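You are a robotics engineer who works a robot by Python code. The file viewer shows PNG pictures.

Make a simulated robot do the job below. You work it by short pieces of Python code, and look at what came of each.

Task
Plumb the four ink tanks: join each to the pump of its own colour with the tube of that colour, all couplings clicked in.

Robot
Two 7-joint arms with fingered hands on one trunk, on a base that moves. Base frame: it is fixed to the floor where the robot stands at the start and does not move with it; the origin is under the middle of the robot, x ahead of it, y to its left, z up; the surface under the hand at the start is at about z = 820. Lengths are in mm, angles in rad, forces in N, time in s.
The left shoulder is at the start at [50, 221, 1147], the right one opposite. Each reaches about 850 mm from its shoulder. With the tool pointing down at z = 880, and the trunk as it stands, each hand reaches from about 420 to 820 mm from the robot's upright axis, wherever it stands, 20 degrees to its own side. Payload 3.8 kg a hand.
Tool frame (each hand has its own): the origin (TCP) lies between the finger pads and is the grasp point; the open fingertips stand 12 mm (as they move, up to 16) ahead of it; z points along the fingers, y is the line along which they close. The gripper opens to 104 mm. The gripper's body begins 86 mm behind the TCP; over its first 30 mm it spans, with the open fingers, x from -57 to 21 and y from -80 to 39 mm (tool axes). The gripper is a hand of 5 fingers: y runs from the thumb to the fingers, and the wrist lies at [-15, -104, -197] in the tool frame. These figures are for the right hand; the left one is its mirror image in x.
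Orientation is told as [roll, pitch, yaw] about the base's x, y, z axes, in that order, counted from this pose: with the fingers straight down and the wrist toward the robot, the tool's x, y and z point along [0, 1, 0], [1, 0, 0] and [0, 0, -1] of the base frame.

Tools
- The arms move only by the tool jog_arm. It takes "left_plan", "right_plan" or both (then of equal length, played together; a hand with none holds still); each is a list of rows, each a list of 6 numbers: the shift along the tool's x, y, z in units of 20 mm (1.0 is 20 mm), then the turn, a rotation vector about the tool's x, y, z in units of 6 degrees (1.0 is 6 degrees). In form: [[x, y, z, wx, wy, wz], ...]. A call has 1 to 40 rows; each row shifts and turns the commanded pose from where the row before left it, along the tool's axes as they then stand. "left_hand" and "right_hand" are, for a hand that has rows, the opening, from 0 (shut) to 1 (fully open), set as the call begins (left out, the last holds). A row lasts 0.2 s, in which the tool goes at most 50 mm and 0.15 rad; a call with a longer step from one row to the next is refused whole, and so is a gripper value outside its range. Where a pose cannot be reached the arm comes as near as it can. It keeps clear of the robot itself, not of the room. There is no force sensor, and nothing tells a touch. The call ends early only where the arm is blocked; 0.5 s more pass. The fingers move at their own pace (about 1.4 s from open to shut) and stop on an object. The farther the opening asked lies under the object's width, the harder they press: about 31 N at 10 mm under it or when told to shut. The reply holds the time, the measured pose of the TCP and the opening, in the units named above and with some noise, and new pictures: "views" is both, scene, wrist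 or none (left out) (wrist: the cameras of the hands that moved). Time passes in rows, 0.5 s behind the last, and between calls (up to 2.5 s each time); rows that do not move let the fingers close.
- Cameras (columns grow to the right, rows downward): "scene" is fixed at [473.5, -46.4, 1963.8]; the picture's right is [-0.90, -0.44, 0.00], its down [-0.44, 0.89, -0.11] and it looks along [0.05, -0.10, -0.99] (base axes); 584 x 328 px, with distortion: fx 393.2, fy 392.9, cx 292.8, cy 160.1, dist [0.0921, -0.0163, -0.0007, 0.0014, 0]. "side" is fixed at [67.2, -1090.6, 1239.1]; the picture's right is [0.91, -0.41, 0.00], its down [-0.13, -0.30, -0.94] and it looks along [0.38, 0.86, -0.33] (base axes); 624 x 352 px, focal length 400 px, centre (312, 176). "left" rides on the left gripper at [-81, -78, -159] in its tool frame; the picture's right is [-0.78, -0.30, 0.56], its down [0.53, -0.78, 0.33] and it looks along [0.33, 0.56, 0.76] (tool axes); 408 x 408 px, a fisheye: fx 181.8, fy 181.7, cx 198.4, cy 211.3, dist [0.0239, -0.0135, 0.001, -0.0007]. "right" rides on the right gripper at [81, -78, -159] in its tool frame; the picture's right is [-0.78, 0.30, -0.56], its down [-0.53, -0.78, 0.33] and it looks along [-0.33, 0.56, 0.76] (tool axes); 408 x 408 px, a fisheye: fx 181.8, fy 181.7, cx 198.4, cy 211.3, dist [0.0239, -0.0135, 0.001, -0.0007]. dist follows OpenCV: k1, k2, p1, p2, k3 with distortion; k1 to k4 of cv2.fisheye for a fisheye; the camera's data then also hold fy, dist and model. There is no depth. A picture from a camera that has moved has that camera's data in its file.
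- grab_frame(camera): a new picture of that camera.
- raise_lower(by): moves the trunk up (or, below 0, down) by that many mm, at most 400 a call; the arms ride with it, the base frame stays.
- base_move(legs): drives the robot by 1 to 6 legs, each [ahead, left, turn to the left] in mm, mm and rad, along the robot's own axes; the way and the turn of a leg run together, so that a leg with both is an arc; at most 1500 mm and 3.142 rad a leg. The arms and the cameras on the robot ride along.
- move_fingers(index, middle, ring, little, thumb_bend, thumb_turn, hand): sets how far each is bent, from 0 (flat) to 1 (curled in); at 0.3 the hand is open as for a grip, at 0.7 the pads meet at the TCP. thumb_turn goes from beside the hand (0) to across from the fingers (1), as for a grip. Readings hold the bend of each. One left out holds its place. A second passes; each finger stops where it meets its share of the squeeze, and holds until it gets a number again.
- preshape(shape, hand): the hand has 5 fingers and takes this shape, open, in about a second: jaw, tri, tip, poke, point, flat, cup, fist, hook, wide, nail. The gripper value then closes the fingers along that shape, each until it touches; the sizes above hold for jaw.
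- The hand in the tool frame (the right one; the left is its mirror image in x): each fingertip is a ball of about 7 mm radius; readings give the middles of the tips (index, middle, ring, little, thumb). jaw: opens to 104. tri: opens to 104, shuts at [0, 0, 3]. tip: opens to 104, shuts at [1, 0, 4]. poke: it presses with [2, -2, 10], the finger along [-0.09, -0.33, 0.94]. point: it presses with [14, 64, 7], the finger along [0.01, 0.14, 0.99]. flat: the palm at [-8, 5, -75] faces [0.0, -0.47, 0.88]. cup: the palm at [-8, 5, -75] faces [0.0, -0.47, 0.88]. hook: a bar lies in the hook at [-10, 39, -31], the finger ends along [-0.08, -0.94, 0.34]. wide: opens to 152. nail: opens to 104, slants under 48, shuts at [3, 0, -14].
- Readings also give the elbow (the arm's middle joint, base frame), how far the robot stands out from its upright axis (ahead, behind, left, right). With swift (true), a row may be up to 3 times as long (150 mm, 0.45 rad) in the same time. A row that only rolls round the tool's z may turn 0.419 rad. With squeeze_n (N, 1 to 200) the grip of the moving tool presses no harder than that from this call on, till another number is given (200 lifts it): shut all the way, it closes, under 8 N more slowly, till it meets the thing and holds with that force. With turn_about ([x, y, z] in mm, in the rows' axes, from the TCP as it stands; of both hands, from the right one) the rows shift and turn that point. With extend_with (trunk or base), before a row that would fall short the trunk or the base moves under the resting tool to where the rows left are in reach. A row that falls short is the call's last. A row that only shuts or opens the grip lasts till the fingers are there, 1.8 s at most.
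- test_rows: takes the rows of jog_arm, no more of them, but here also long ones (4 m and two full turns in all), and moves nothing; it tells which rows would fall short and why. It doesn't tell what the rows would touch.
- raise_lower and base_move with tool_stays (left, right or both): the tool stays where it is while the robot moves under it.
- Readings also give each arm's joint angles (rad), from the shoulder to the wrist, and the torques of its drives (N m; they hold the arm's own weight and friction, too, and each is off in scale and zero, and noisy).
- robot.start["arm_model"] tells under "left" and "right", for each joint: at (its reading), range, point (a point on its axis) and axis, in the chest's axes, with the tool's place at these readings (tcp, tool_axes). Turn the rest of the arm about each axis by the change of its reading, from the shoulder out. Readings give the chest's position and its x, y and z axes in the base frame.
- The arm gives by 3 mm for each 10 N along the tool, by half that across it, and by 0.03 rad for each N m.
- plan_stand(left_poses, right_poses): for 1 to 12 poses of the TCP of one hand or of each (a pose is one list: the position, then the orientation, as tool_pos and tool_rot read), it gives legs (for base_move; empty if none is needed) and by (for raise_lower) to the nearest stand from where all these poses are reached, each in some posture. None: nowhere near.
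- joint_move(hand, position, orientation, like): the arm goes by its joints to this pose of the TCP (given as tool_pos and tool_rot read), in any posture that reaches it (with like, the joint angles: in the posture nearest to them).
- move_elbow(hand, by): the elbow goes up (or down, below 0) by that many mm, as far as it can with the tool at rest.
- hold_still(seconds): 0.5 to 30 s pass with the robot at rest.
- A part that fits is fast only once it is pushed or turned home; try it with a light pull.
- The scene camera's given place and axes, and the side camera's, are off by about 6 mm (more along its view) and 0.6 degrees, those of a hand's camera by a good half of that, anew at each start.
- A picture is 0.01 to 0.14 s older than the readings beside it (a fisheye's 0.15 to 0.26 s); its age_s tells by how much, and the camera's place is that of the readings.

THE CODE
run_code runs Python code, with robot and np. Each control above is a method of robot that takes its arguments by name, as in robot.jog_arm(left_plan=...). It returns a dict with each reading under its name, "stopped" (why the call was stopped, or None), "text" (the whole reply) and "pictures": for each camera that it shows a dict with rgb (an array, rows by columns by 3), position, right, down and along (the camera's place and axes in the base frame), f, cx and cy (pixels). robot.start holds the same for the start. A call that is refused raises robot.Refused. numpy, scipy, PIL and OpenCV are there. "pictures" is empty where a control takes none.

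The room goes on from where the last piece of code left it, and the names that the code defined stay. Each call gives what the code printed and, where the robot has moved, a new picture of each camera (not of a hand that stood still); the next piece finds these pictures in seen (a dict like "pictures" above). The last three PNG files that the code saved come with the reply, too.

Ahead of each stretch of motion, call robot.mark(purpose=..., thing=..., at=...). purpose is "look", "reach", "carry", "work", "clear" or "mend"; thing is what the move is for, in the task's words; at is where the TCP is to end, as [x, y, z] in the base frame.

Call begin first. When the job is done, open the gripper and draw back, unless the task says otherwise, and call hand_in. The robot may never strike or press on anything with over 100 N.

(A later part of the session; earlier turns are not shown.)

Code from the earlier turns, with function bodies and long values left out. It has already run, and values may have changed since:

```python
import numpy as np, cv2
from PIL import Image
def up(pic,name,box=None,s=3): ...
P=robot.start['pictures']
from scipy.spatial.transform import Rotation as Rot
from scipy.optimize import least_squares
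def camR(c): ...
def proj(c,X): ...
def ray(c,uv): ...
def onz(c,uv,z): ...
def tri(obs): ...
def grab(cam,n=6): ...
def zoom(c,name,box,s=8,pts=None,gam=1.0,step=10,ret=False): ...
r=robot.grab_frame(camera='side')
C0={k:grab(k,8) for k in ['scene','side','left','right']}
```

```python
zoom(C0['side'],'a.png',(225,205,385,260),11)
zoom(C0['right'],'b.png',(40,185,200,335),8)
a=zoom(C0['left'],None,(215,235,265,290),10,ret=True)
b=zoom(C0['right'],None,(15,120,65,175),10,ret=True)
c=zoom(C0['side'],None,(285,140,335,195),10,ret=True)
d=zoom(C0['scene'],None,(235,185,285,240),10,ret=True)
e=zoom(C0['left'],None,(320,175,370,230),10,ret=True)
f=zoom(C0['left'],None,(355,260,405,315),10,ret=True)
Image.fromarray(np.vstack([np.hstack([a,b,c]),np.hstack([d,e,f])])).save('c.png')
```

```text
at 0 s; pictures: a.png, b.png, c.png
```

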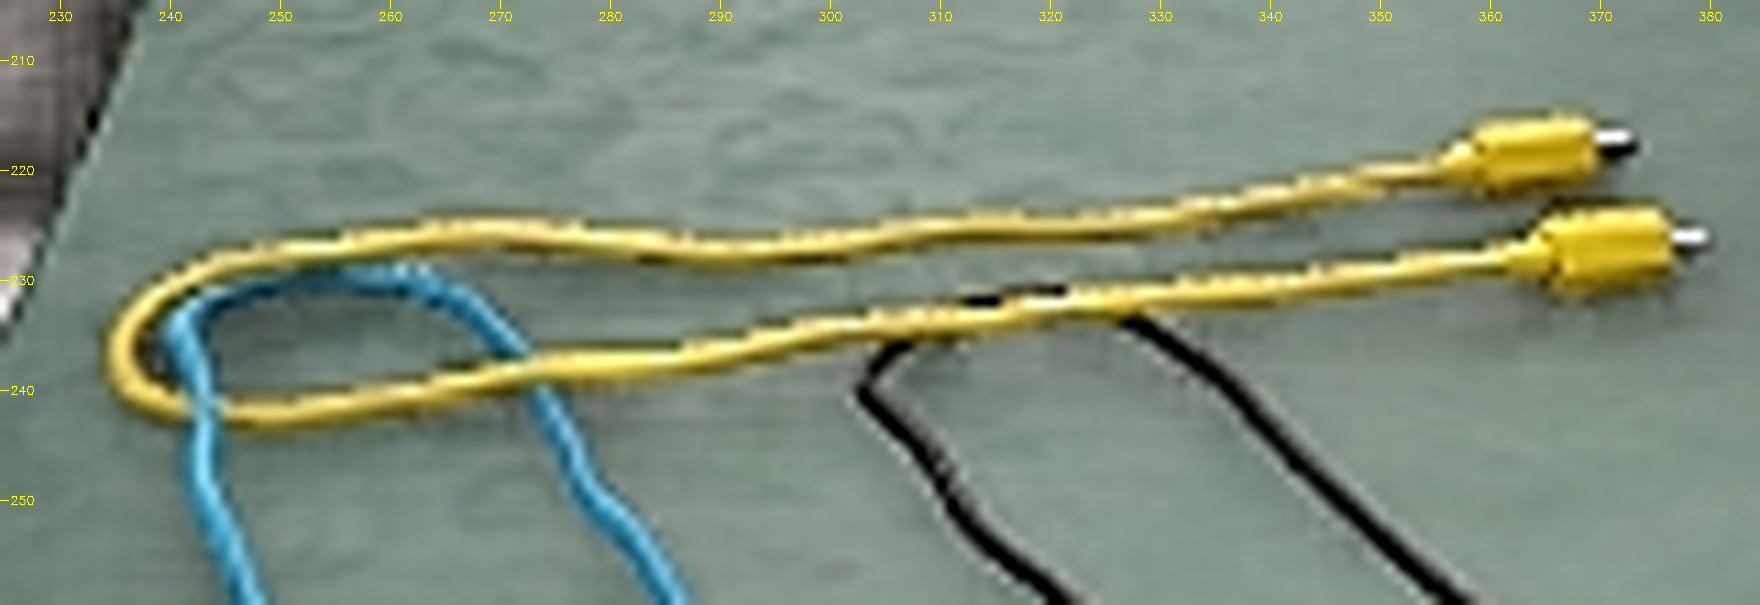

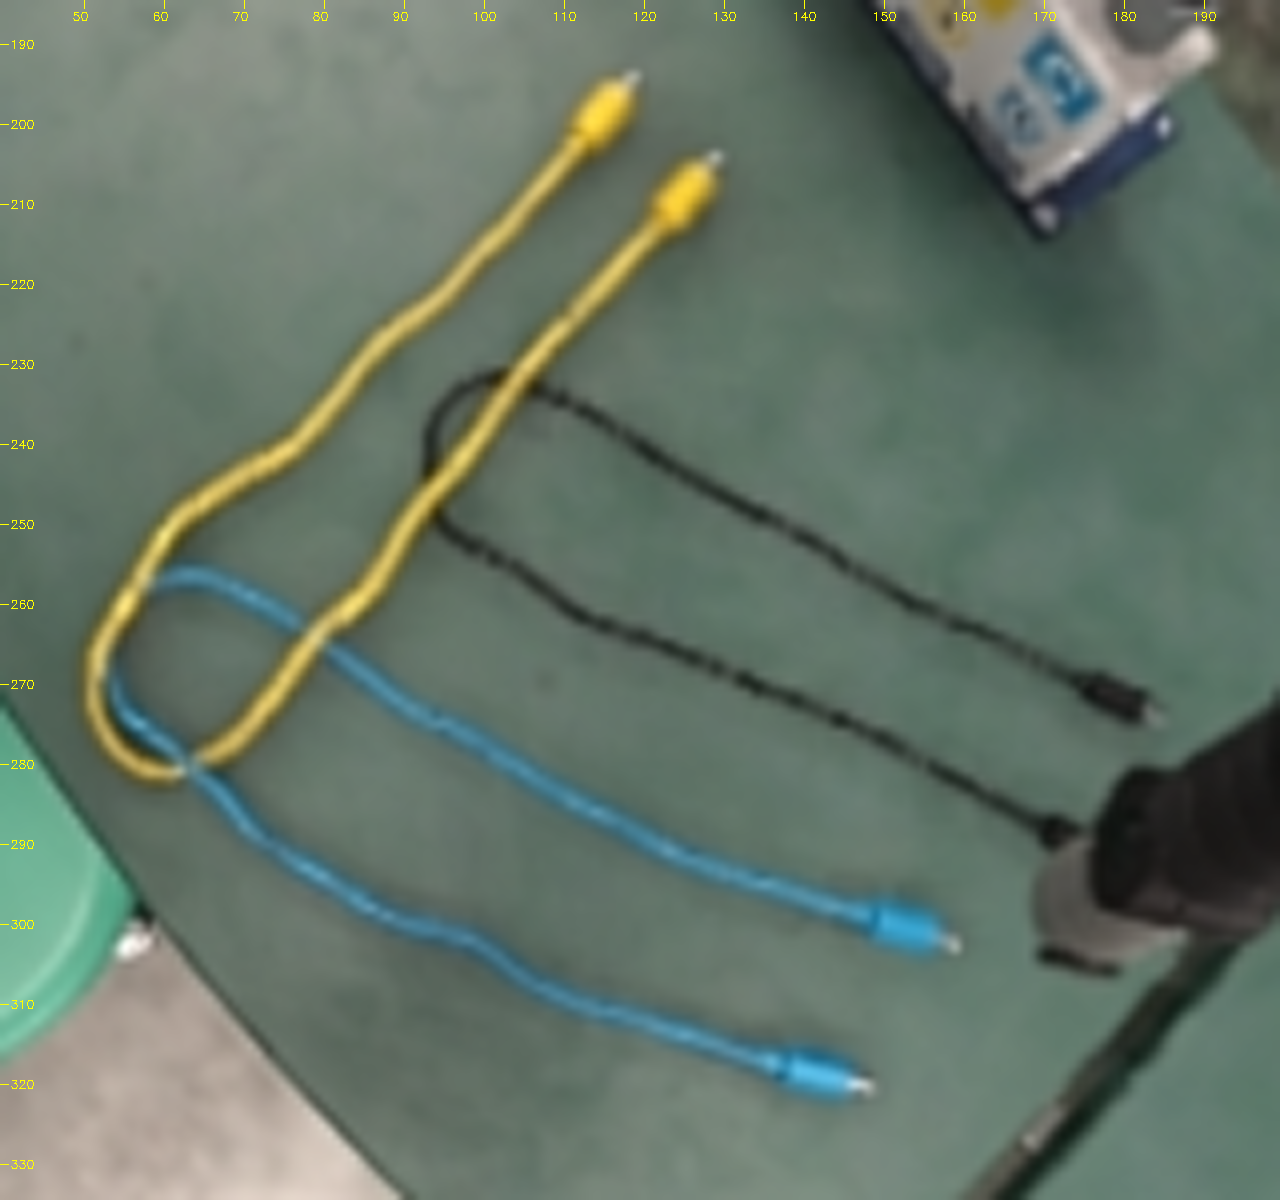

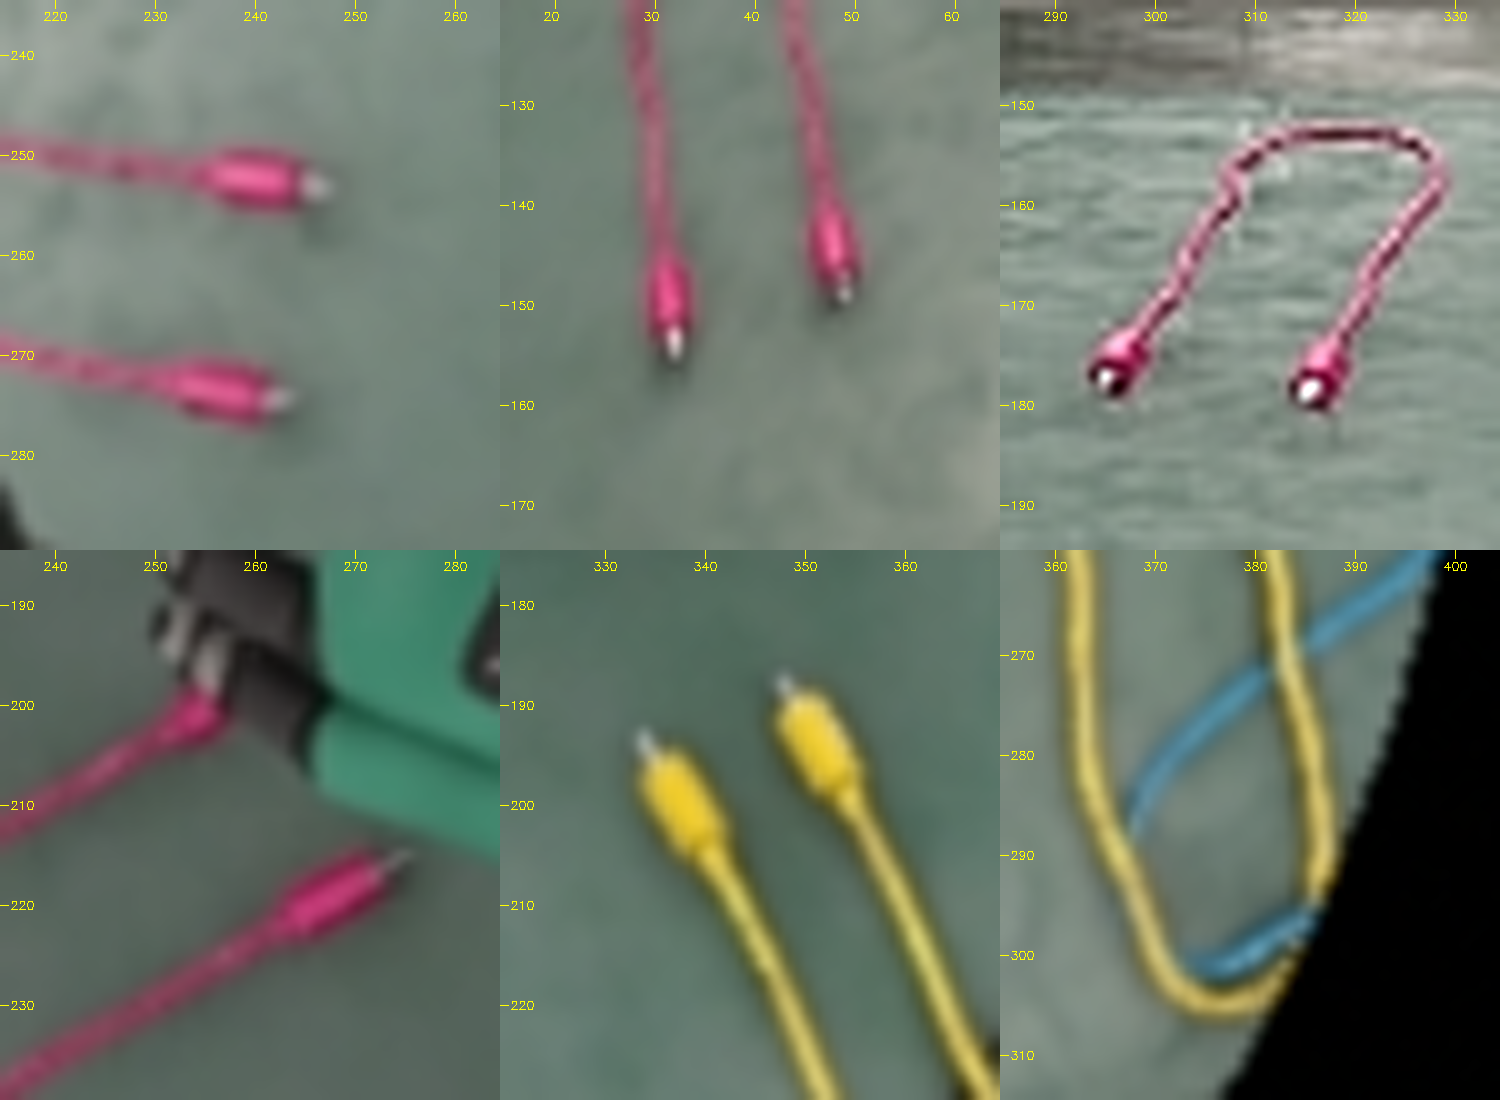

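```python
def Z(x0,y0,s,d): return {k:np.array([x0+v[0]/s-.5,y0+v[1]/s-.5]) for k,v in d.items()}
O={}
O['side']=Z(340,115,8,dict(capY=(632,200),capM=(590,155),capC=(548,120),moM=(745,323),moK=(797,373),moY=(852,428),moC=(920,490),pRF=(817,1057),pRB=(1136,1060),tRF=(541,628),
   pM=(610,640),pK=(654,705),pY=(703,778),pC=(758,858),tY=(507,488),tM=(470,432),tC=(437,385)))
O['side'].update(Z(225,205,11,dict(Y1t=(1635,143),Y2t=(1706,237),Y1c=(1535,153),Y2c=(1610,249))))
O['side'].update(Z(265,280,11,dict(C2t=(283,405),C1t=(735,330),K2t=(1257,455),K1t=(1622,322),C2c=(212,318),C1c=(652,250),K2c=(1182,358),K1c=(1530,240))))
O['side'].update(Z(285-100,140,10,dict(M2t=(1106,381),M1t=(1308,392),M2c=(1118,364),M1c=(1320,374))))
O['scene']=Z(130,0,7,dict(capY=(574,637),capM=(441,743),capC=(305,851),capK=(172,960),moM=(893,391),moK=(1001,303),moY=(1107,215),moC=(1213,128),pLB=(757,472),pLF=(884,621),pRF=(1310,272),tRB=(628,580),tRF=(756,726),tLF=(259,1134),
   pM=(965,550),pK=(1062,467),pY=(1160,385),pC=(1256,305),tY=(683,780),tM=(562,873),tC=(441,970),tK=(320,1068)))
O['scene'].update(Z(295,10,8,dict(Y1t=(88,726),Y2t=(168,628),Y1c=(142,758),Y2c=(219,661),K1t=(773,106),K2t=(940,168),K1c=(748,158),K2c=(911,221),C1t=(1020,354),C2t=(1173,460),C1c=(995,413),C2c=(1151,515))))
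O['scene'].update(Z(235,185-55,10,dict(M2t=(410,853),M2c=(335,897))))
O['left']=Z(180,100,8,dict(capY=(555,303),capM=(392,358),capC=(243,412),capK=(112,462),moM=(971,194),moK=(1117,161),moY=(1256,130),moC=(1390,102),pLB=(890,356),pLF=(938,515),pRF=(1468,404),tRB=(734,396),tRF=(766,553),tLF=(213,703),
   pM=(1029,449),pK=(1160,421),pY=(1285,393),pC=(1405,367),tY=(655,540),tM=(510,578),tC=(372,617),tK=(243,654)))
O['left'].update(Z(215,235,10,dict(M1t=(330,188),M2t=(293,399),M1c=(258,180),M2c=(220,392))))
O['left'].update(Z(320-50,175-55,10,dict(Y1t=(641,733),Y2t=(780,675),Y1c=(682,802),Y2c=(818,745))))
O['right']=Z(85,70,9,dict(capY=(462,372),capM=(383,268),capC=(313,180),capK=(248,104),moM=(670,657),moK=(755,768),moY=(842,886),moC=(933,1008),pLF=(440,819),pRF=(771,1276),pRB=(905,1177),tRB=(500,637),tRF=(350,697),tLF=(92,312),
   pM=(506,846),pK=(581,951),pY=(660,1059),pC=(742,1168),tY=(312,574),tM=(243,473),tC=(181,382),tK=(125,298)))
O['right'].update(Z(40,185,8,dict(Y1t=(636,73),Y2t=(720,152),Y1c=(604,114),Y2c=(685,194),K1t=(1166,716),K1c=(1114,697),C1t=(961,945),C1c=(908,928),C2t=(873,1087),C2c=(818,1074))))
O['right'].update(Z(15-50,120,10,dict(M2t=(675,358),M1t=(846,302),M2c=(669,297),M1c=(833,245))))
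def adj(c,d):
    c=dict(c); M=camR(c)@Rot.from_rotvec(d[3:]).as_matrix().T
    c['right'],c['down'],c['along']=M; c['position']=np.array(c['position'])+d[:3]; return c
names=sorted({k for o in O.values() for k in o if sum(k in q for q in O.values())>=2})
X0=np.array([tri([(C0[c],O[c][k]) for c in O if k in O[c]])[0] for k in names])
cams=list(O)
def res(x):
    D=x[:24].reshape(4,6); X=x[24:].reshape(-1,3); out=[]
    for i,c in enumerate(cams):
        cc=adj(C0[c],D[i]); idx=[j for j,k in enumerate(names) if k in O[c]]
        out.append(((proj(cc,X[idx])-np.array([O[c][names[j]] for j in idx]))/0.3).ravel())
        sp,sr=(5,0.009) if c in('scene','side') else (2.5,0.005)
        out.append(D[i,:3]/sp); out.append(D[i,3:]/sr)
    return np.concatenate(out)
s=least_squares(res,np.concatenate([np.zeros(24),X0.ravel()]),loss='soft_l1',x_scale='jac')
D0=s.x[:24].reshape(4,6); W={k:v for k,v in zip(names,s.x[24:].reshape(-1,3))}
print(cams);print(np.c_[D0[:,:3],np.degrees(D0[:,3:])], np.sqrt(np.mean(s.fun**2)))
for k in names: print(k,W[k].round(1))
for k in 'Y1 Y2 K1 K2 C1 C2 M1 M2'.split():
    d=W[k+'t']-W[k+'c']; print(k,np.linalg.norm(d).round(1),np.degrees(np.arctan2(d[1],d[0])).round(1))
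```

```text
['side', 'scene', 'left', 'right']
[[ 3.611  1.739  2.595 -0.131 -0.216 -0.218]
 [-3.939  0.55   1.435 -0.055  0.078 -0.473]
 [ 0.538  1.335 -3.709  0.005  0.248  0.244]
 [-0.494 -2.384  1.299  0.336 -0.095 -0.241]] 0.5433953731734352
C1c [ 317.  -591.5  829.2]
C1t [ 318.9 -614.6  830.5]
C2c [ 250.8 -579.8  829.3]
C2t [ 253.1 -602.1  829.4]
K1c [ 440.  -641.2  828. ]
K1t [ 440.2 -663.6  828.9]
K2c [ 376.1 -644.9  829.2]
K2t [ 374.4 -667.2  829.4]
M1c [567.8 -17.5 829.6]
M1t [554.1 -37.9 831.5]
M2c [515.   18.9 828.7]
M2t [501.7  -1.9 830.9]
Y1c [ 545.7 -339.8  829.6]
Y1t [ 569.4 -342.3  828.9]
Y2c [ 535.9 -385.4  828.9]
Y2t [ 558.4 -388.8  829.2]
capC [ 835.1 -107.3  975.2]
capK [859.8 -51.2 973.9]
capM [ 809.6 -164.5  975.8]
capY [ 784.6 -221.8  974.6]
moC [ 657.4 -499.3  973.7]
moK [ 699.6 -404.2  973.4]
moM [ 720.9 -356.6  973.4]
moY [ 678.3 -451.3  973.6]
pC [ 629.2 -487.1  869.6]
pK [ 670.9 -391.3  869.7]
pLB [ 793.8 -344.8  828.8]
pLF [ 717.  -311.1  827.7]
pM [ 692.  -343.5  869.8]
pRB [ 697.5 -559.2  830.2]
pRF [ 620.2 -525.4  830.6]
pY [ 649.9 -439.3  869.6]
tC [803.2 -94.  869.4]
tK [827.3 -37.7 871.4]
tLF [851.3  -2.9 828.7]
tM [ 777.9 -150.7  870. ]
tRB [ 821.  -278.5  831. ]
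tRF [ 744.4 -245.4  830.1]
tY [ 752.9 -206.8  868.8]
Y1 23.8 -6.1
Y2 22.7 -8.5
K1 22.4 -89.5
K2 22.5 -94.2
C1 23.2 -85.1
C2 22.4 -84.1
M1 24.7 -123.8
M2 24.8 -122.7
at 0 s; pictures: none, as the robot has not moved
```

```python
CA={c:adj(C0[c],D0[i]) for i,c in enumerate(cams)}
S=np.array([W[k] for k in 'pC pY pK pM tY tM tC tK'.split()])
ang=np.arctan2(*np.polyfit(S[:,1],S[:,0],1)[:1],1); print(np.degrees(ang))
YAW=-ang
U=np.array([np.cos(YAW),np.sin(YAW),0]);V=np.array([-np.sin(YAW),np.cos(YAW),0]);EZ=np.array([0,0,1.])
B=np.array([U,V,EZ])
uvz=lambda p: np.array(p)@B.T
xyz=lambda q: np.array(q,float)@B
for k in names: print(k,uvz(W[k]).round(1),end='; ')
print()
for p in [(494,95),(229,327),(70.5,183),(185,327),(298,0),(428,22),(400,175)]:
    print(p,uvz(onz(CA['scene'],p,821)).round(0))
R0=np.array([[0,1,0],[1,0,0],[0,0,-1.]]).T
def rpy2R(r): return Rot.from_euler('xyz',r).as_matrix()@R0
def R2rpy(R): return Rot.from_matrix(R@R0.T).as_euler('xyz')
AM=robot.start['arm_model']
def fk(h,q,full=False):
    m=AM[h]; R=np.eye(3); t=np.zeros(3); pts=[]
    for i in range(7):
        a=np.array(m['axis'][i]); a=a/np.linalg.norm(a); p=np.array(m['point'][i])
        pts.append(R@p+t)
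        Ri=Rot.from_rotvec(a*(q[i]-m['at'][i])).as_matrix()
        t=t+R@(p-Ri@p); R=R@Ri
    P=R@np.array(m['tcp'])+t; Rt=R@np.array(m['tool_axes']).T
    return (P,Rt,np.array(pts)) if full else (P,Rt)
def graspR(yaw,t,hand='left',roll=0):
    a=np.array([np.cos(yaw),np.sin(yaw),0]); t=np.radians(t)
    z=a*np.sin(t)-EZ*np.cos(t); f=a*np.cos(t)+EZ*np.sin(t)
    x=-f if hand=='left' else f
    R=np.array([x,np.cross(z,x),z]).T
    return Rot.from_rotvec(a*np.radians(roll)).as_matrix()@R
def pose6(p,R): return [float(x) for x in list(p)+list(R2rpy(R))]
_,_,pts=fk('left',AM['left']['at'],True); print(pts, np.linalg.norm(pts[3]-pts[1]),np.linalg.norm(pts[5]-pts[3]))
for h in ['left','right']:
  for t in [20,35]:
    for grp in [['pC','pM'],['tY','tK'],['pC','tK']]:
        ps=[pose6(W[k]-15*U,graspR(YAW,t,h)) for k in grp]
        r=robot.plan_stand(**{h+'_poses':ps}); print(h,t,grp,r['text'] if r else r)
```

```text
23.875406781902953
C1c [ 529.2 -412.6  829.2]; C1t [ 540.4 -432.9  830.5]; C2c [ 464.  -428.7  829.3]; C2t [ 475.2 -448.1  829.4]; K1c [ 661.9 -408.3  828. ]; K1t [ 671.1 -428.6  828.9]; K2c [ 604.9 -437.5  829.2]; K2t [ 612.5 -458.6  829.4]; M1c [526.3 213.9 829.6]; M1t [522.  189.6 831.5]; M2c [463.3 225.7 828.7]; M2t [459.5 201.3 830.9]; Y1c [636.5 -89.9 829.6]; Y1t [659.2 -82.6 828.9]; Y2c [ 646.  -135.6  828.9]; Y2t [ 667.9 -129.5  829.2]; capC [807.1 239.9 975.2]; capK [806.9 301.1 973.9]; capM [806.9 177.3 975.8]; capY [807.2 114.7 974.6]; moC [ 803.2 -190.5  973.7]; moK [803.3 -86.4 973.4]; moM [803.5 -34.3 973.4]; moY [ 802.9 -138.1  973.6]; pC [ 772.5 -190.7  869.6]; pK [771.9 -86.3 869.7]; pLB [865.4   6.  828.8]; pLF [781.6   5.8 827.7]; pM [771.8 -34.  869.8]; pRB [ 864.2 -229.1  830.2]; pRF [ 779.8 -229.4  830.6]; pY [ 772.1 -138.7  869.6]; tC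 [772.5 239.2 869.4]; tK [771.8 300.4 871.4]; tLF [779.6 341.9 828.7]; tM [772.3 177.1 870. ]; tRB [863.5  77.6 831. ]; tRF [780.   76.9 830.1]; tY [772.2 115.6 868.8]; 
(494, 95) [ 314. -509.  821.]
(229, 327) [309. 494. 821.]
(70.5, 183) [906. 584. 821.]
(185, 327) [388. 584. 821.]
(298, 0) [ 909. -267.  821.]
(428, 22) [ 603. -516.  821.]
(400, 175) [ 313. -147.  821.]
[[ 39.7 152.2   0.2]
 [ 39.7 221.3   0.2]
 [124.9 222.5  20.8]
 [319.9 200.8  85.1]
 [345.7 117.4 150.5]
 [339.  -65.4 278. ]
 [377.9 -65.4 239.1]] 293.49667800505 329.2987397485755
left 20 ['pC', 'pM'] legs: [[0.0, -150.0, 0.0], [0.0, 0.0, -1.047]]
by: -100.0
left 20 ['tY', 'tK'] legs: [[150.0, -150.0, 0.0]]
by: -100.0
left 20 ['pC', 'tK'] legs: [[0.0, -150.0, 0.0], [0.0, 0.0, -1.047]]
by: -100.0
left 35 ['pC', 'pM'] legs: [[0.0, -75.0, 0.0], [0.0, 0.0, -1.047]]
by: -200.0
left 35 ['tY', 'tK'] legs: [[150.0, -150.0, 0.0]]
by: -100.0
left 35 ['pC', 'tK'] legs: [[0.0, -75.0, 0.0], [0.0, 0.0, -1.047]]
by: -200.0
right 20 ['pC', 'pM'] legs: [[75.0, 0.0, 0.0]]
by: -100.0
right 20 ['tY', 'tK'] legs: [[150.0, 150.0, 0.0], [0.0, 0.0, 0.262]]
by: -100.0
right 20 ['pC', 'tK'] legs: [[150.0, 150.0, 0.0], [0.0, 0.0, 0.262]]
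by: -100.0
right 35 ['pC', 'pM'] legs: [[75.0, 0.0, 0.0]]
by: 0.0
right 35 ['tY', 'tK'] legs: [[150.0, 150.0, 0.0], [0.0, 0.0, 0.262]]
by: -100.0
right 35 ['pC', 'tK'] legs: [[150.0, 150.0, 0.0], [0.0, 0.0, 0.262]]
by: -100.0
at 0 s; pictures: scene, side
```

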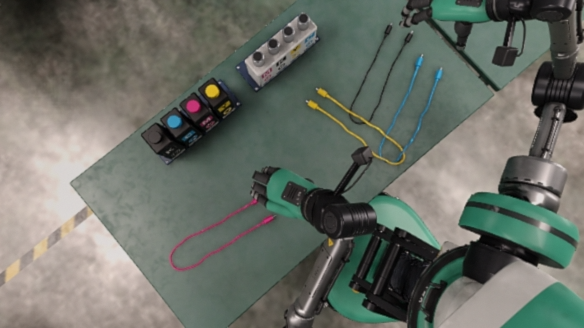

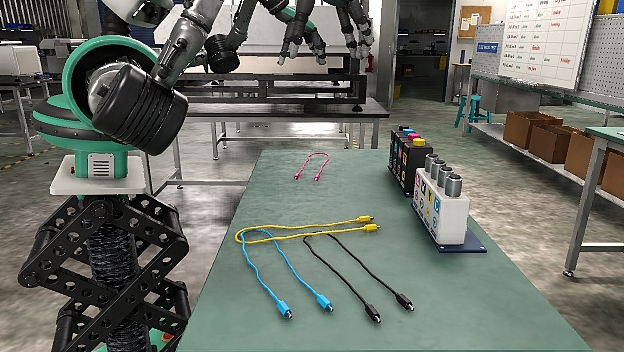

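```python
for i in range(4):
    c=robot.grab_frame(camera='left')['pictures']['left']; print(c['position'],c['right'],c['along'])
def rows_between(p0,R0_,p1,R1):
    return list(R0_.T@(p1-p0)/20)+list(np.degrees(Rot.from_matrix(R0_.T@R1).as_rotvec())/6)
def rows_of(poses): return [[float(x) for x in rows_between(*poses[i],*poses[i+1])] for i in range(len(poses)-1)]
pL=np.array(robot.start['left_tool_pos']); RL=rpy2R(robot.start['left_tool_rot'])
def Rz(a): return Rot.from_rotvec([0,0,a]).as_matrix()
def cyaw(k): d=W[k+'t']-W[k+'c']; return np.arctan2(d[1],d[0])
def sim(ub,vb,hd,seq,t=25):
    b=xyz([ub,vb,0]); Rb=Rz(YAW+np.radians(hd)); ps=[(pL,RL)]
    for k in seq:
        if k[0] in 'pt' : p=W[k]-15*U; R=graspR(YAW,t); pre=p-60*U+30*EZ
        else: p=W[k+'c']; R=graspR(cyaw(k),t); pre=p+100*EZ
        for q in (pre,p,pre): ps.append((Rb.T@(q-b),Rb.T@R))
    r=robot.test_rows(left_plan=rows_of(ps)); return r
r=sim(0,-200,-40,['Y2','pY','Y1','tY']); print(r)
```

```text
[ 411.4 -163.4 1340.9] [-0.295 -0.776 -0.557] [ 0.556  0.335 -0.761]
[ 411.4 -163.4 1340.9] [-0.295 -0.776 -0.557] [ 0.556  0.335 -0.761]
[ 411.4 -163.4 1340.9] [-0.295 -0.776 -0.557] [ 0.556  0.335 -0.761]
[ 411.4 -163.4 1340.9] [-0.295 -0.776 -0.557] [ 0.556  0.335 -0.761]
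{'stopped': None, 'text': 'left hand would fall short: row 1, 2, 3, 7, 8, 9 (row 1: joint 6, 7 at its end (1 is at the shoulder); short by 121.0 mm and 0.506 rad; another posture of the arm reaches the last pose; with extend_with the robot looks for a place from which the rows are in reach)\nleft fingertips at the last pose, as now bent (base frame): [[298.0, 739.0, 900.0], [286.0, 731.0, 892.0], [272.0, 720.0, 888.0], [257.0, 704.0, 899.0], [369.0, 646.0, 898.0]]', 'left hand would fall short': 'row 1, 2, 3, 7, 8, 9 (row 1: joint 6, 7 at its end (1 is at the shoulder); short by 121.0 mm and 0.506 rad; another posture of the arm reaches the last pose; with extend_with the robot looks for a place from which the rows are in reach)', 'left fingertips at the last pose, as now bent (base frame)': [[298.0, 739.0, 900.0], [286.0, 731.0, 892.0], [272.0, 720.0, 888.0], [257.0, 704.0, 899.0], [369.0, 646.0, 898.0]], 'pictures': {}}
at 0 s; pictures: scene, side
```

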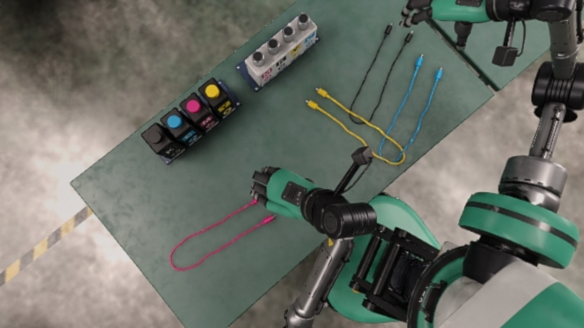

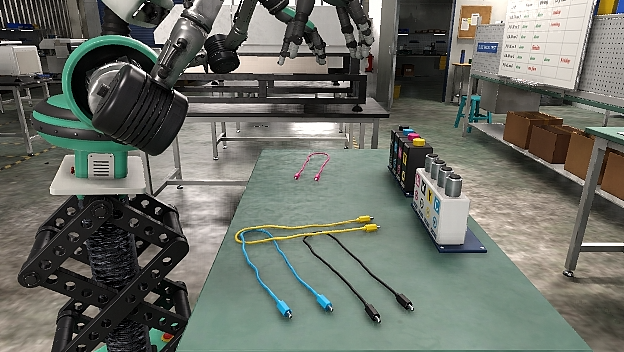

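```python
import time
CHP=np.array([9.7-1.6,-0.3+1.1,1153.]); CHR=np.array(robot.start['chest axes']).T
def mk(h):
    m=AM[h]; A=np.array(m['axis'],float); A/=np.linalg.norm(A,axis=1)[:,None]
    K=np.array([[[0,-a[2],a[1]],[a[2],0,-a[0]],[-a[1],a[0],0]] for a in A])
    Ut,_,Vt=np.linalg.svd(np.array(m['tool_axes']).T)
    return dict(A=A,K=K,K2=K@K,P=np.array(m['point']),at=np.array(m['at']),tcp=np.array(m['tcp']),Rt=Ut@Vt,rg=np.array(m['range']))
MK={h:mk(h) for h in AM}
def fkJ(h,q):
    m=MK[h]; R=np.eye(3); t=np.zeros(3); pts=np.zeros((7,3)); ax=np.zeros((7,3)); d=q-m['at']
    for i in range(7):
        p=m['P'][i]; pts[i]=R@p+t; ax[i]=R@m['A'][i]
        Ri=np.eye(3)+np.sin(d[i])*m['K'][i]+(1-np.cos(d[i]))*m['K2'][i]
        t=t+R@(p-Ri@p); R=R@Ri
    P=R@m['tcp']+t
    return P,R@m['Rt'],np.vstack([np.cross(ax,P-pts).T/300,ax.T]),pts
def ik(h,p,R,q0,it=60,ns=0.15):
    q=np.array(q0,float); rg=MK[h]['rg']; mid=rg.mean(1); hw=(rg[:,1]-rg[:,0])/2
    for i in range(it):
        P,Rt,J,pts=fkJ(h,q); e=np.r_[(p-P)/300,cv2.Rodrigues(R@Rt.T)[0].ravel()]
        n=np.linalg.norm(e); e=e*min(1,0.4/max(n,1e-9))
        Jp=J.T@np.linalg.inv(J@J.T+1e-3*np.eye(6)); g=-((q-mid)/hw)**5*(ns if i<it-8 else 0)*3
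        q=np.clip(q+Jp@e+(np.eye(7)-Jp@J)@g,rg[:,0]-.6*np.array([0,0,0,0,1,1,1]),rg[:,1]+.6*np.array([0,0,0,0,1,1,1]))
    P,Rt,J,pts=fkJ(h,q)
    return q,np.linalg.norm(P-p),np.minimum(q-rg[:,0],rg[:,1]-q),pts
def target(k,t=25):
    if k[0] in 'pt': return W[k]-15*U,graspR(YAW,t)
    return W[k+'c'],graspR(cyaw(k),t)
def evalstand(ub,vb,hd,keys,t=25,dz=0,q0=None,verbose=True):
    b=xyz([ub,vb,dz]); Rb=Rz(YAW+np.radians(hd)); worst=9
    for k in keys:
        p,R=target(k,t); pc=CHR.T@(Rb.T@(p-b)-CHP); Rc=CHR.T@Rb.T@R
        q,e,m,pts=ik('left',pc,Rc,q0 if q0 is not None else [1.2,.6,-1.0,1.2,.9,-1.2,2.0])
        el=uvz(Rb@(CHR@pts[3]+CHP)+b)
        if verbose: print(k,q.round(2),'err',round(e,1),'marg',m.min().round(2),m.argmin()+1,'elbow',el.round(0))
        worst=min(worst,m.min() if e<2 else -e/100)
    return worst
ALL='Y1 Y2 K1 K2 C1 C2 M1 M2 pC pM tY tK'.split()
t0=time.time(); evalstand(0,-200,-40,ALL); print(time.time()-t0)
evalstand(40,-200,-20,ALL)
```

```text
Y1 [ 0.45  0.09  0.31  1.71 -0.87 -2.02  2.  ] err 0.0 marg -0.01 6 elbow [ 291. -108.  880.]
Y2 [ 0.64 -0.22  0.5   1.61 -1.22 -1.78  1.91] err 0.0 marg 0.19 2 elbow [ 271. -201.  907.]
K1 [ 0.82  0.61 -0.73  1.56  0.16 -1.43  1.84] err 0.0 marg 0.57 6 elbow [410. -57. 967.]
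K2 [ 0.77  0.55 -0.75  1.68  0.11 -1.5   1.84] err 0.0 marg 0.51 6 elbow [397. -65. 951.]
C1 [ 0.41  0.2  -0.45  1.91 -0.39 -1.7   1.67] err 0.0 marg 0.3 6 elbow [286. -92. 876.]
C2 [ 0.25 -0.08 -0.45  1.97 -0.72 -1.69  1.57] err 0.0 marg 0.32 6 elbow [ 200. -126.  862.]
M1 [ 0.01  2.07 -1.65  1.53  1.21  1.08  1.29] err 0.0 marg 0.5 2 elbow [ 363.  139. 1261.]
M2 [-0.05  2.07 -1.78  1.64  1.32  1.21  1.12] err 0.0 marg 0.49 2 elbow [ 365.  136. 1262.]
pC [ 0.91  0.55 -0.38  1.2  -0.11 -1.95  2.26] err 0.0 marg 0.06 6 elbow [422. -76. 984.]
pM [ 0.78  1.21 -0.69  1.48  0.56 -1.76  2.5 ] err 0.0 marg 0.24 6 elbow [ 420.   86. 1064.]
tY [ 0.8   1.62 -1.    1.48  0.86 -1.36  2.5 ] err 0.0 marg 0.5 7 elbow [ 382.  151. 1148.]
tK [ 0.8   1.76 -1.26  1.14  1.12 -0.91  2.21] err 0.0 marg 0.79 7 elbow [ 359.  170. 1175.]
0.564054012298584
Y1 [ 0.59 -0.27  0.1   1.53 -1.12 -1.88  2.  ] err 0.0 marg 0.12 6 elbow [ 274. -130.  906.]
Y2 [ 0.65 -0.29  0.03  1.4  -1.09 -1.9   2.07] err 0.0 marg 0.11 6 elbow [ 286. -140.  918.]
K1 [ 1.03  0.17 -1.    1.29  0.11 -1.38  1.8 ] err 0.0 marg 0.57 2 elbow [391. -64. 975.]
K2 [ 0.97  0.14 -1.04  1.42  0.07 -1.44  1.81] err 0.0 marg 0.55 2 elbow [378. -69. 961.]
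C1 [ 0.61 -0.01 -0.84  1.67 -0.35 -1.68  1.74] err 0.0 marg 0.33 6 elbow [294. -81. 897.]
C2 [ 0.42 -0.16 -0.85  1.74 -0.61 -1.72  1.7 ] err 0.0 marg 0.24 2 elbow [ 229. -106.  880.]
M1 [ 1.9   2.12 -2.07  1.67  2.16 -0.78 -0.48] err 0.0 marg 0.45 2 elbow [ 132.  282. 1110.]
M2 [ 0.16  2.17 -1.34  1.8   0.87  0.74  1.3 ] err 0.0 marg 0.4 2 elbow [ 252.  233. 1288.]
pC [ 1.09 -0.01 -0.36  0.88 -0.49 -1.81  2.17] err 0.0 marg 0.19 6 elbow [ 394. -107. 1000.]
pM [ 0.91  0.5  -0.52  1.32 -0.06 -1.87  2.15] err 0.0 marg 0.14 6 elbow [394.  44. 977.]
tY [ 0.88  0.98 -0.67  1.41  0.36 -1.66  2.22] err 0.0 marg 0.35 6 elbow [ 368.  163. 1030.]
tK [ 0.82  1.26 -0.71  1.18  0.6  -1.27  2.03] err 0.0 marg 0.74 6 elbow [ 333.  220. 1079.]
at 0 s; pictures: none, as the robot has not moved
```

```python
def evalstand2(ub,vb,hd,keys,t=25,dz=0):
    b=xyz([ub,vb,dz]); Rb=Rz(YAW+np.radians(hd)); out=[]
    for k in keys:
        p,R=target(k,t); pc=CHR.T@(Rb.T@(p-b)-CHP); Rc=CHR.T@Rb.T@R
        q,e,m,pts=ik('left',pc,Rc,[.9,1.0,-1.0,1.3,.6,-1.4,2.0],it=35)
        m[3]=min(m[3],q[3]-0.35)
        out.append(m.min() if e<2 else -e/100)
    return np.array(out)
keys='Y1 Y2 C2 K1 M1 M2 pC pM tK'.split(); res_=[]
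t0=time.time()
for ub in [0,40]:
  for vb in [-200,-280,-360]:
    for hd in [-10,-25,-40]:
      for dz in [0,80]:
        o=evalstand2(ub,vb,hd,keys,28,dz); res_.append((o.min(),ub,vb,hd,dz,o))
res_.sort(key=lambda x:-x[0]); print(keys,time.time()-t0)
for r in res_[:16]: print(r[1:5],r[5].round(2))
```

```text
['Y1', 'Y2', 'C2', 'K1', 'M1', 'M2', 'pC', 'pM', 'tK'] 7.653346061706543
(40, -280, -25, 80) [0.3  0.27 0.52 0.8  0.75 0.78 0.32 0.38 0.5 ]
(40, -200, -25, 80) [0.21 0.2  0.38 0.63 0.73 0.64 0.31 0.32 0.75]
(0, -280, -40, 80) [0.19 0.26 0.44 0.82 0.28 0.18 0.27 0.48 0.26]
(0, -200, -40, 80) [0.29 0.28 0.47 0.79 0.32 0.18 0.29 0.33 0.57]
(0, -200, -25, 0) [0.18 0.16 0.29 0.69 0.53 0.47 0.25 0.23 0.69]
(40, -280, -10, 0) [0.18 0.16 0.33 0.62 0.19 0.56 0.26 0.31 0.4 ]
(0, -200, -25, 80) [0.26 0.26 0.43 0.6  0.79 0.7  0.16 0.41 0.51]
(40, -200, -40, 80) [0.23 0.21 0.42 0.71 0.22 0.14 0.24 0.25 0.39]
(40, -280, -40, 80) [0.2  0.28 0.39 0.74 0.23 0.13 0.19 0.23 0.6 ]
(40, -200, -25, 0) [0.15 0.13 0.29 0.62 0.49 0.41 0.14 0.13 0.77]
(40, -280, -10, 80) [0.27 0.25 0.45 0.55 0.1  0.85 0.34 0.49 0.08]
(40, -200, -10, 0) [0.11 0.09 0.27 0.38 0.33 0.48 0.07 0.26 0.69]
(0, -280, -25, 0) [0.07 0.16 0.3  0.71 0.66 0.59 0.21 0.32 0.35]
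(40, -280, -25, 0) [0.07 0.17 0.33 0.63 0.61 0.54 0.1  0.25 0.68]
(0, -280, -25, 80) [ 0.32  0.32  0.53  0.83  0.6   0.78  0.4   0.47 -0.06]
(40, -360, -25, 0) [-0.07 -0.06  0.17  0.65  0.4   0.57  0.13  0.42  0.18]
at 0 s; pictures: none, as the robot has not moved
```

```python
for a,b in [((1180/3,740/3),(545/3,738/3)),((1135/3,890/3),(512/3,625/3)),((1125/3,705/3),(535/3,850/3)),((1075/3,845/3),(535/3,850/3))]:
    print(tri([(CA['scene'],np.array(a)),(CA['side'],np.array(b))]))
# base outline on assumed heights
for z in (150,250):
    print(z,[onz(CA['scene'],np.array(p)/3,z)[:2].round(0) for p in [(1150,585),(1230,620),(1300,720),(985,890),(1060,945),(1170,968)]])
def sim(ub,vb,hd,seq,t=25,dz=0):
    b=xyz([ub,vb,dz]); Rb=Rz(YAW+np.radians(hd)); ps=[(pL,RL)]
    for k in seq:
        p,R=target(k,t); pre=p-60*U+30*EZ if k[0] in 'pt' else p+60*EZ
        for q in (pre,p,pre): ps.append((Rb.T@(q-b),Rb.T@R))
    r=robot.test_rows(left_plan=rows_of(ps)); return r['text'].split('\n')[0]
for st in [(30,-250,-25,0),(30,-250,-25,70),(30,-220,-15,0),(30,-220,-15,70),(30,-300,-15,70)]:
    print(st)
    for seq in (['Y2','pY','Y1','tY','M1','pM'],['M2','tM','K1','pK'],['K2','tK','C1','pC','C2']):
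        print('   ',seq,sim(*st[:3],seq,28,st[3])[:200])
```

```text
(array([138.513, -70.304, 709.285]), [array([-1.7, -1.2]), array([-1.9, -0.3])])
(array([131.782,  81.364, 759.855]), [array([-1.1, -0.7]), array([-1.3, -0.3])])
(array([141.953, -74.072, 588.306]), [array([7.2, 5.4]), array([7.4, 1.2])])
(array([133.776,  95.477, 488.592]), [array([0.6, 0.4]), array([0.7, 0.1])])
150 [array([ 115., -271.]), array([ -14., -276.]), array([-165., -185.]), array([153., 244.]), array([ 23., 265.]), array([-132.,  223.])]
250 [array([ 135., -259.]), array([  13., -263.]), array([-130., -177.]), array([170., 228.]), array([ 47., 248.]), array([-99., 208.])]
(30, -250, -25, 0)
    ['Y2', 'pY', 'Y1', 'tY', 'M1', 'pM'] left hand would fall short: row 1, 2, 3, 7, 8, 9 (row 1: joint 6, 7 at its end (1 is at the shoulder); short by 88.0 mm and 0.384 rad; another posture of the arm reaches the last pose; with extend_wit
    ['M2', 'tM', 'K1', 'pK'] left hand would fall short: row 1, 2, 3, 4 (row 1: joint 4 at its end (1 is at the shoulder); short by 514.0 mm and 0.349 rad; another posture of the arm reaches the last pose; with extend_with the ro
    ['K2', 'tK', 'C1', 'pC', 'C2'] every row is in reach
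(30, -250, -25, 70)
    ['Y2', 'pY', 'Y1', 'tY', 'M1', 'pM'] left hand would fall short: row 1, 2, 3, 7, 8, 9 (row 1: joint 6, 7 at its end (1 is at the shoulder); short by 95.0 mm and 0.384 rad; another posture of the arm reaches the last pose; with extend_wit
    ['M2', 'tM', 'K1', 'pK'] left hand would fall short: row 1, 2, 3, 4 (row 1: joint 4 at its end (1 is at the shoulder); short by 550.0 mm and 0.367 rad; another posture of the arm reaches the last pose; with extend_with the ro
    ['K2', 'tK', 'C1', 'pC', 'C2'] every row is in reach
(30, -220, -15, 0)
    ['Y2', 'pY', 'Y1', 'tY', 'M1', 'pM'] left hand would fall short: row 1, 2, 3, 7, 8, 9 (row 1: joint 6, 7 at its end (1 is at the shoulder); short by 38.0 mm and 0.192 rad; another posture of the arm reaches the last pose; with extend_wit
    ['M2', 'tM', 'K1', 'pK'] every row is in reach
    ['K2', 'tK', 'C1', 'pC', 'C2'] every row is in reach
(30, -220, -15, 70)
    ['Y2', 'pY', 'Y1', 'tY', 'M1', 'pM'] left hand would fall short: row 1, 3, 7, 9 (row 1: joint 6, 7 at its end (1 is at the shoulder); short by 21.0 mm and 0.105 rad; another posture of the arm reaches the last pose; with extend_with the 
    ['M2', 'tM', 'K1', 'pK'] every row is in reach
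    ['K2', 'tK', 'C1', 'pC', 'C2'] every row is in reach
(30, -300, -15, 70)
    ['Y2', 'pY', 'Y1', 'tY', 'M1', 'pM'] left hand would fall short: row 14 (row 14: joint 3, 5 at its end (1 is at the shoulder); short by 19.0 mm and 0.0 rad; another posture of the arm reaches the last pose; with extend_with the robot loo
    ['M2', 'tM', 'K1', 'pK'] every row is in reach
    ['K2', 'tK', 'C1', 'pC', 'C2'] every row is in reach
at 0 s; pictures: scene, side
```

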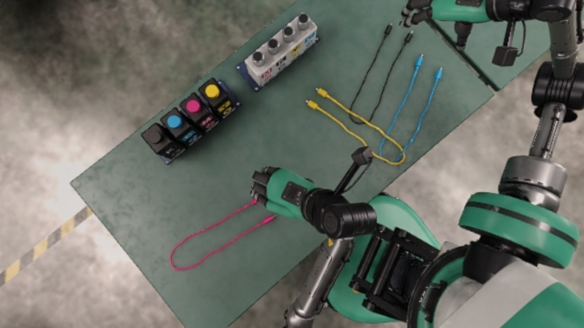

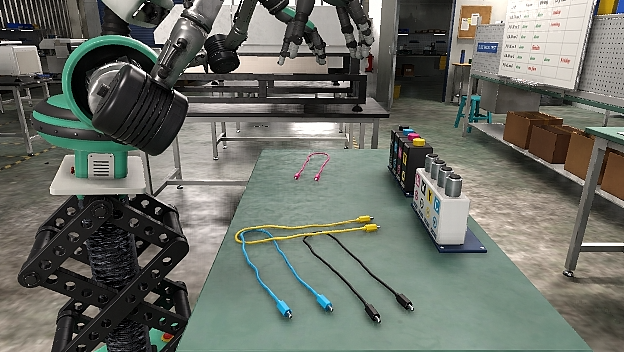

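```python
def sim(ub,vb,hd,seq,t=25,dz=0):
    b=xyz([ub,vb,dz]); Rb=Rz(YAW+np.radians(hd)); ps=[(pL,RL)]
    for k in seq:
        p,R=target(k,t); pre=p-60*U+30*EZ if k[0] in 'pt' else p+60*EZ
        for q in (pre,p,pre): ps.append((Rb.T@(q-b),Rb.T@R))
    r=robot.test_rows(left_plan=rows_of(ps)); s=r['text'].split('\n')[0]
    return 'ok' if s.startswith('every') else s[28:].split('; another')[0].replace('(1 is at the shoulder)','').replace('at its end','')[:80]
t0=time.time()
for st in [(u,v,h,z) for u in (70,) for v in (-240,-300) for h in (5,-5,-15) for z in (0,70)]:
    print(st,[sim(*st[:3],seq,28,st[3]) for seq in (['Y2','pY','Y1','tY','M1','pM','M2','tM'],['tM','K1','pK','K2','tK'],['tK','C1','pC','C2','tC'])])
print(time.time()-t0)
```

```text
(70, -240, 5, 0) ['ok', 'ok', 'row 8 (row 8: joint 2  ; short by 7.0 mm and 0.0 rad']
(70, -240, 5, 70) ['ok', 'ok', 'row 8 (row 8: joint 2  ; short by 24.0 mm and 0.0 rad']
(70, -240, -5, 0) ['row 1, 2, 3, 7, 8, 9 (row 1: joint 6, 7  ; short by 35.0 mm and 0.192 rad', 'ok', 'ok']
(70, -240, -5, 70) ['row 1, 3, 7, 9 (row 1: joint 6, 7  ; short by 20.0 mm and 0.105 rad', 'ok', 'ok']
(70, -240, -15, 0) ['row 1, 2, 3, 4, 7, 8, 9, 10 (row 1: joint 6, 7  ; short by 78.0 mm and 0.384 rad', 'ok', 'ok']
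(70, -240, -15, 70) ['row 1, 2, 3, 7, 8, 9 (row 1: joint 6, 7  ; short by 87.0 mm and 0.384 rad', 'ok', 'ok']
(70, -300, 5, 0) ['ok', 'ok', 'ok']
(70, -300, 5, 70) ['ok', 'row 14 (row 14: the arm is stretched; short by 16.0 mm and 0.0 rad', 'row 2 (row 2: the arm is stretched; short by 15.0 mm and 0.0 rad']
(70, -300, -5, 0) ['row 1, 2, 3, 7, 8, 9 (row 1: joint 6, 7  ; short by 18.0 mm and 0.087 rad', 'ok', 'ok']
(70, -300, -5, 70) ['ok', 'ok', 'ok']
(70, -300, -15, 0) ['row 1, 2, 3, 7, 8, 9 (row 1: joint 6, 7  ; short by 64.0 mm and 0.297 rad', 'ok', 'ok']
(70, -300, -15, 70) ['row 1, 2, 3, 7, 9 (row 1: joint 6, 7  ; short by 69.0 mm and 0.279 rad', 'ok', 'ok']
40.96872591972351
at 0 s; pictures: scene, side
```

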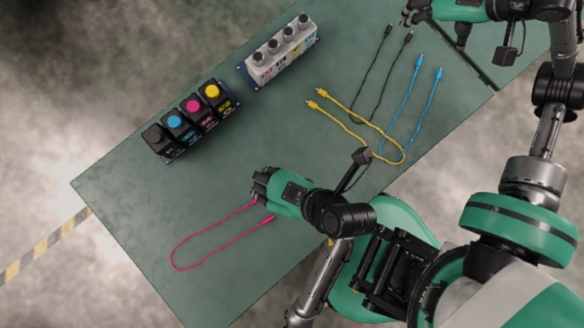

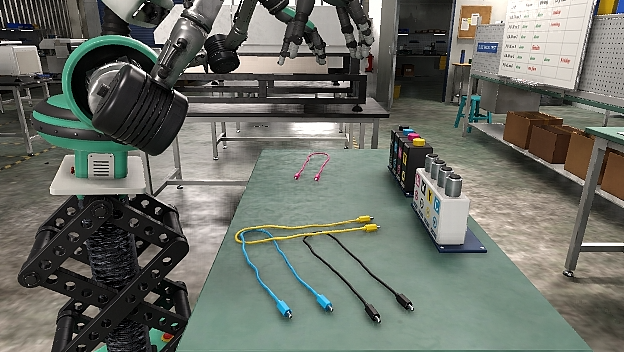

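```python
for z in (0,30,60): print(uvz(onz(CA['right'],(56.4,302),z)).round(0))
th=np.linspace(0,2*np.pi,48)
ring=lambda r,z: np.c_[r*np.cos(th),r*np.sin(th),np.full_like(th,z)]
a=zoom(CA['right'],None,(0,215,110,350),6,pts=proj(CA['right'],ring(290,200)),ret=True,step=20)
b=zoom(CA['left'],None,(245,273,375,408),6,pts=proj(CA['left'],ring(290,200)),ret=True,step=20,gam=.7)
Image.fromarray(np.hstack([a,b])).save('a.png')
zoom(CA['scene'],'b.png',(300,170,500,328),6,pts=proj(CA['scene'],ring(290,200)),step=20)
zoom(CA['left'],'c.png',(40,270,260,408),6,step=20,gam=.6)
```

```text
[ 125. -227.    0.]
[ 132. -227.   30.]
[ 138. -228.   60.]
at 0 s; pictures: a.png, b.png, c.png
```

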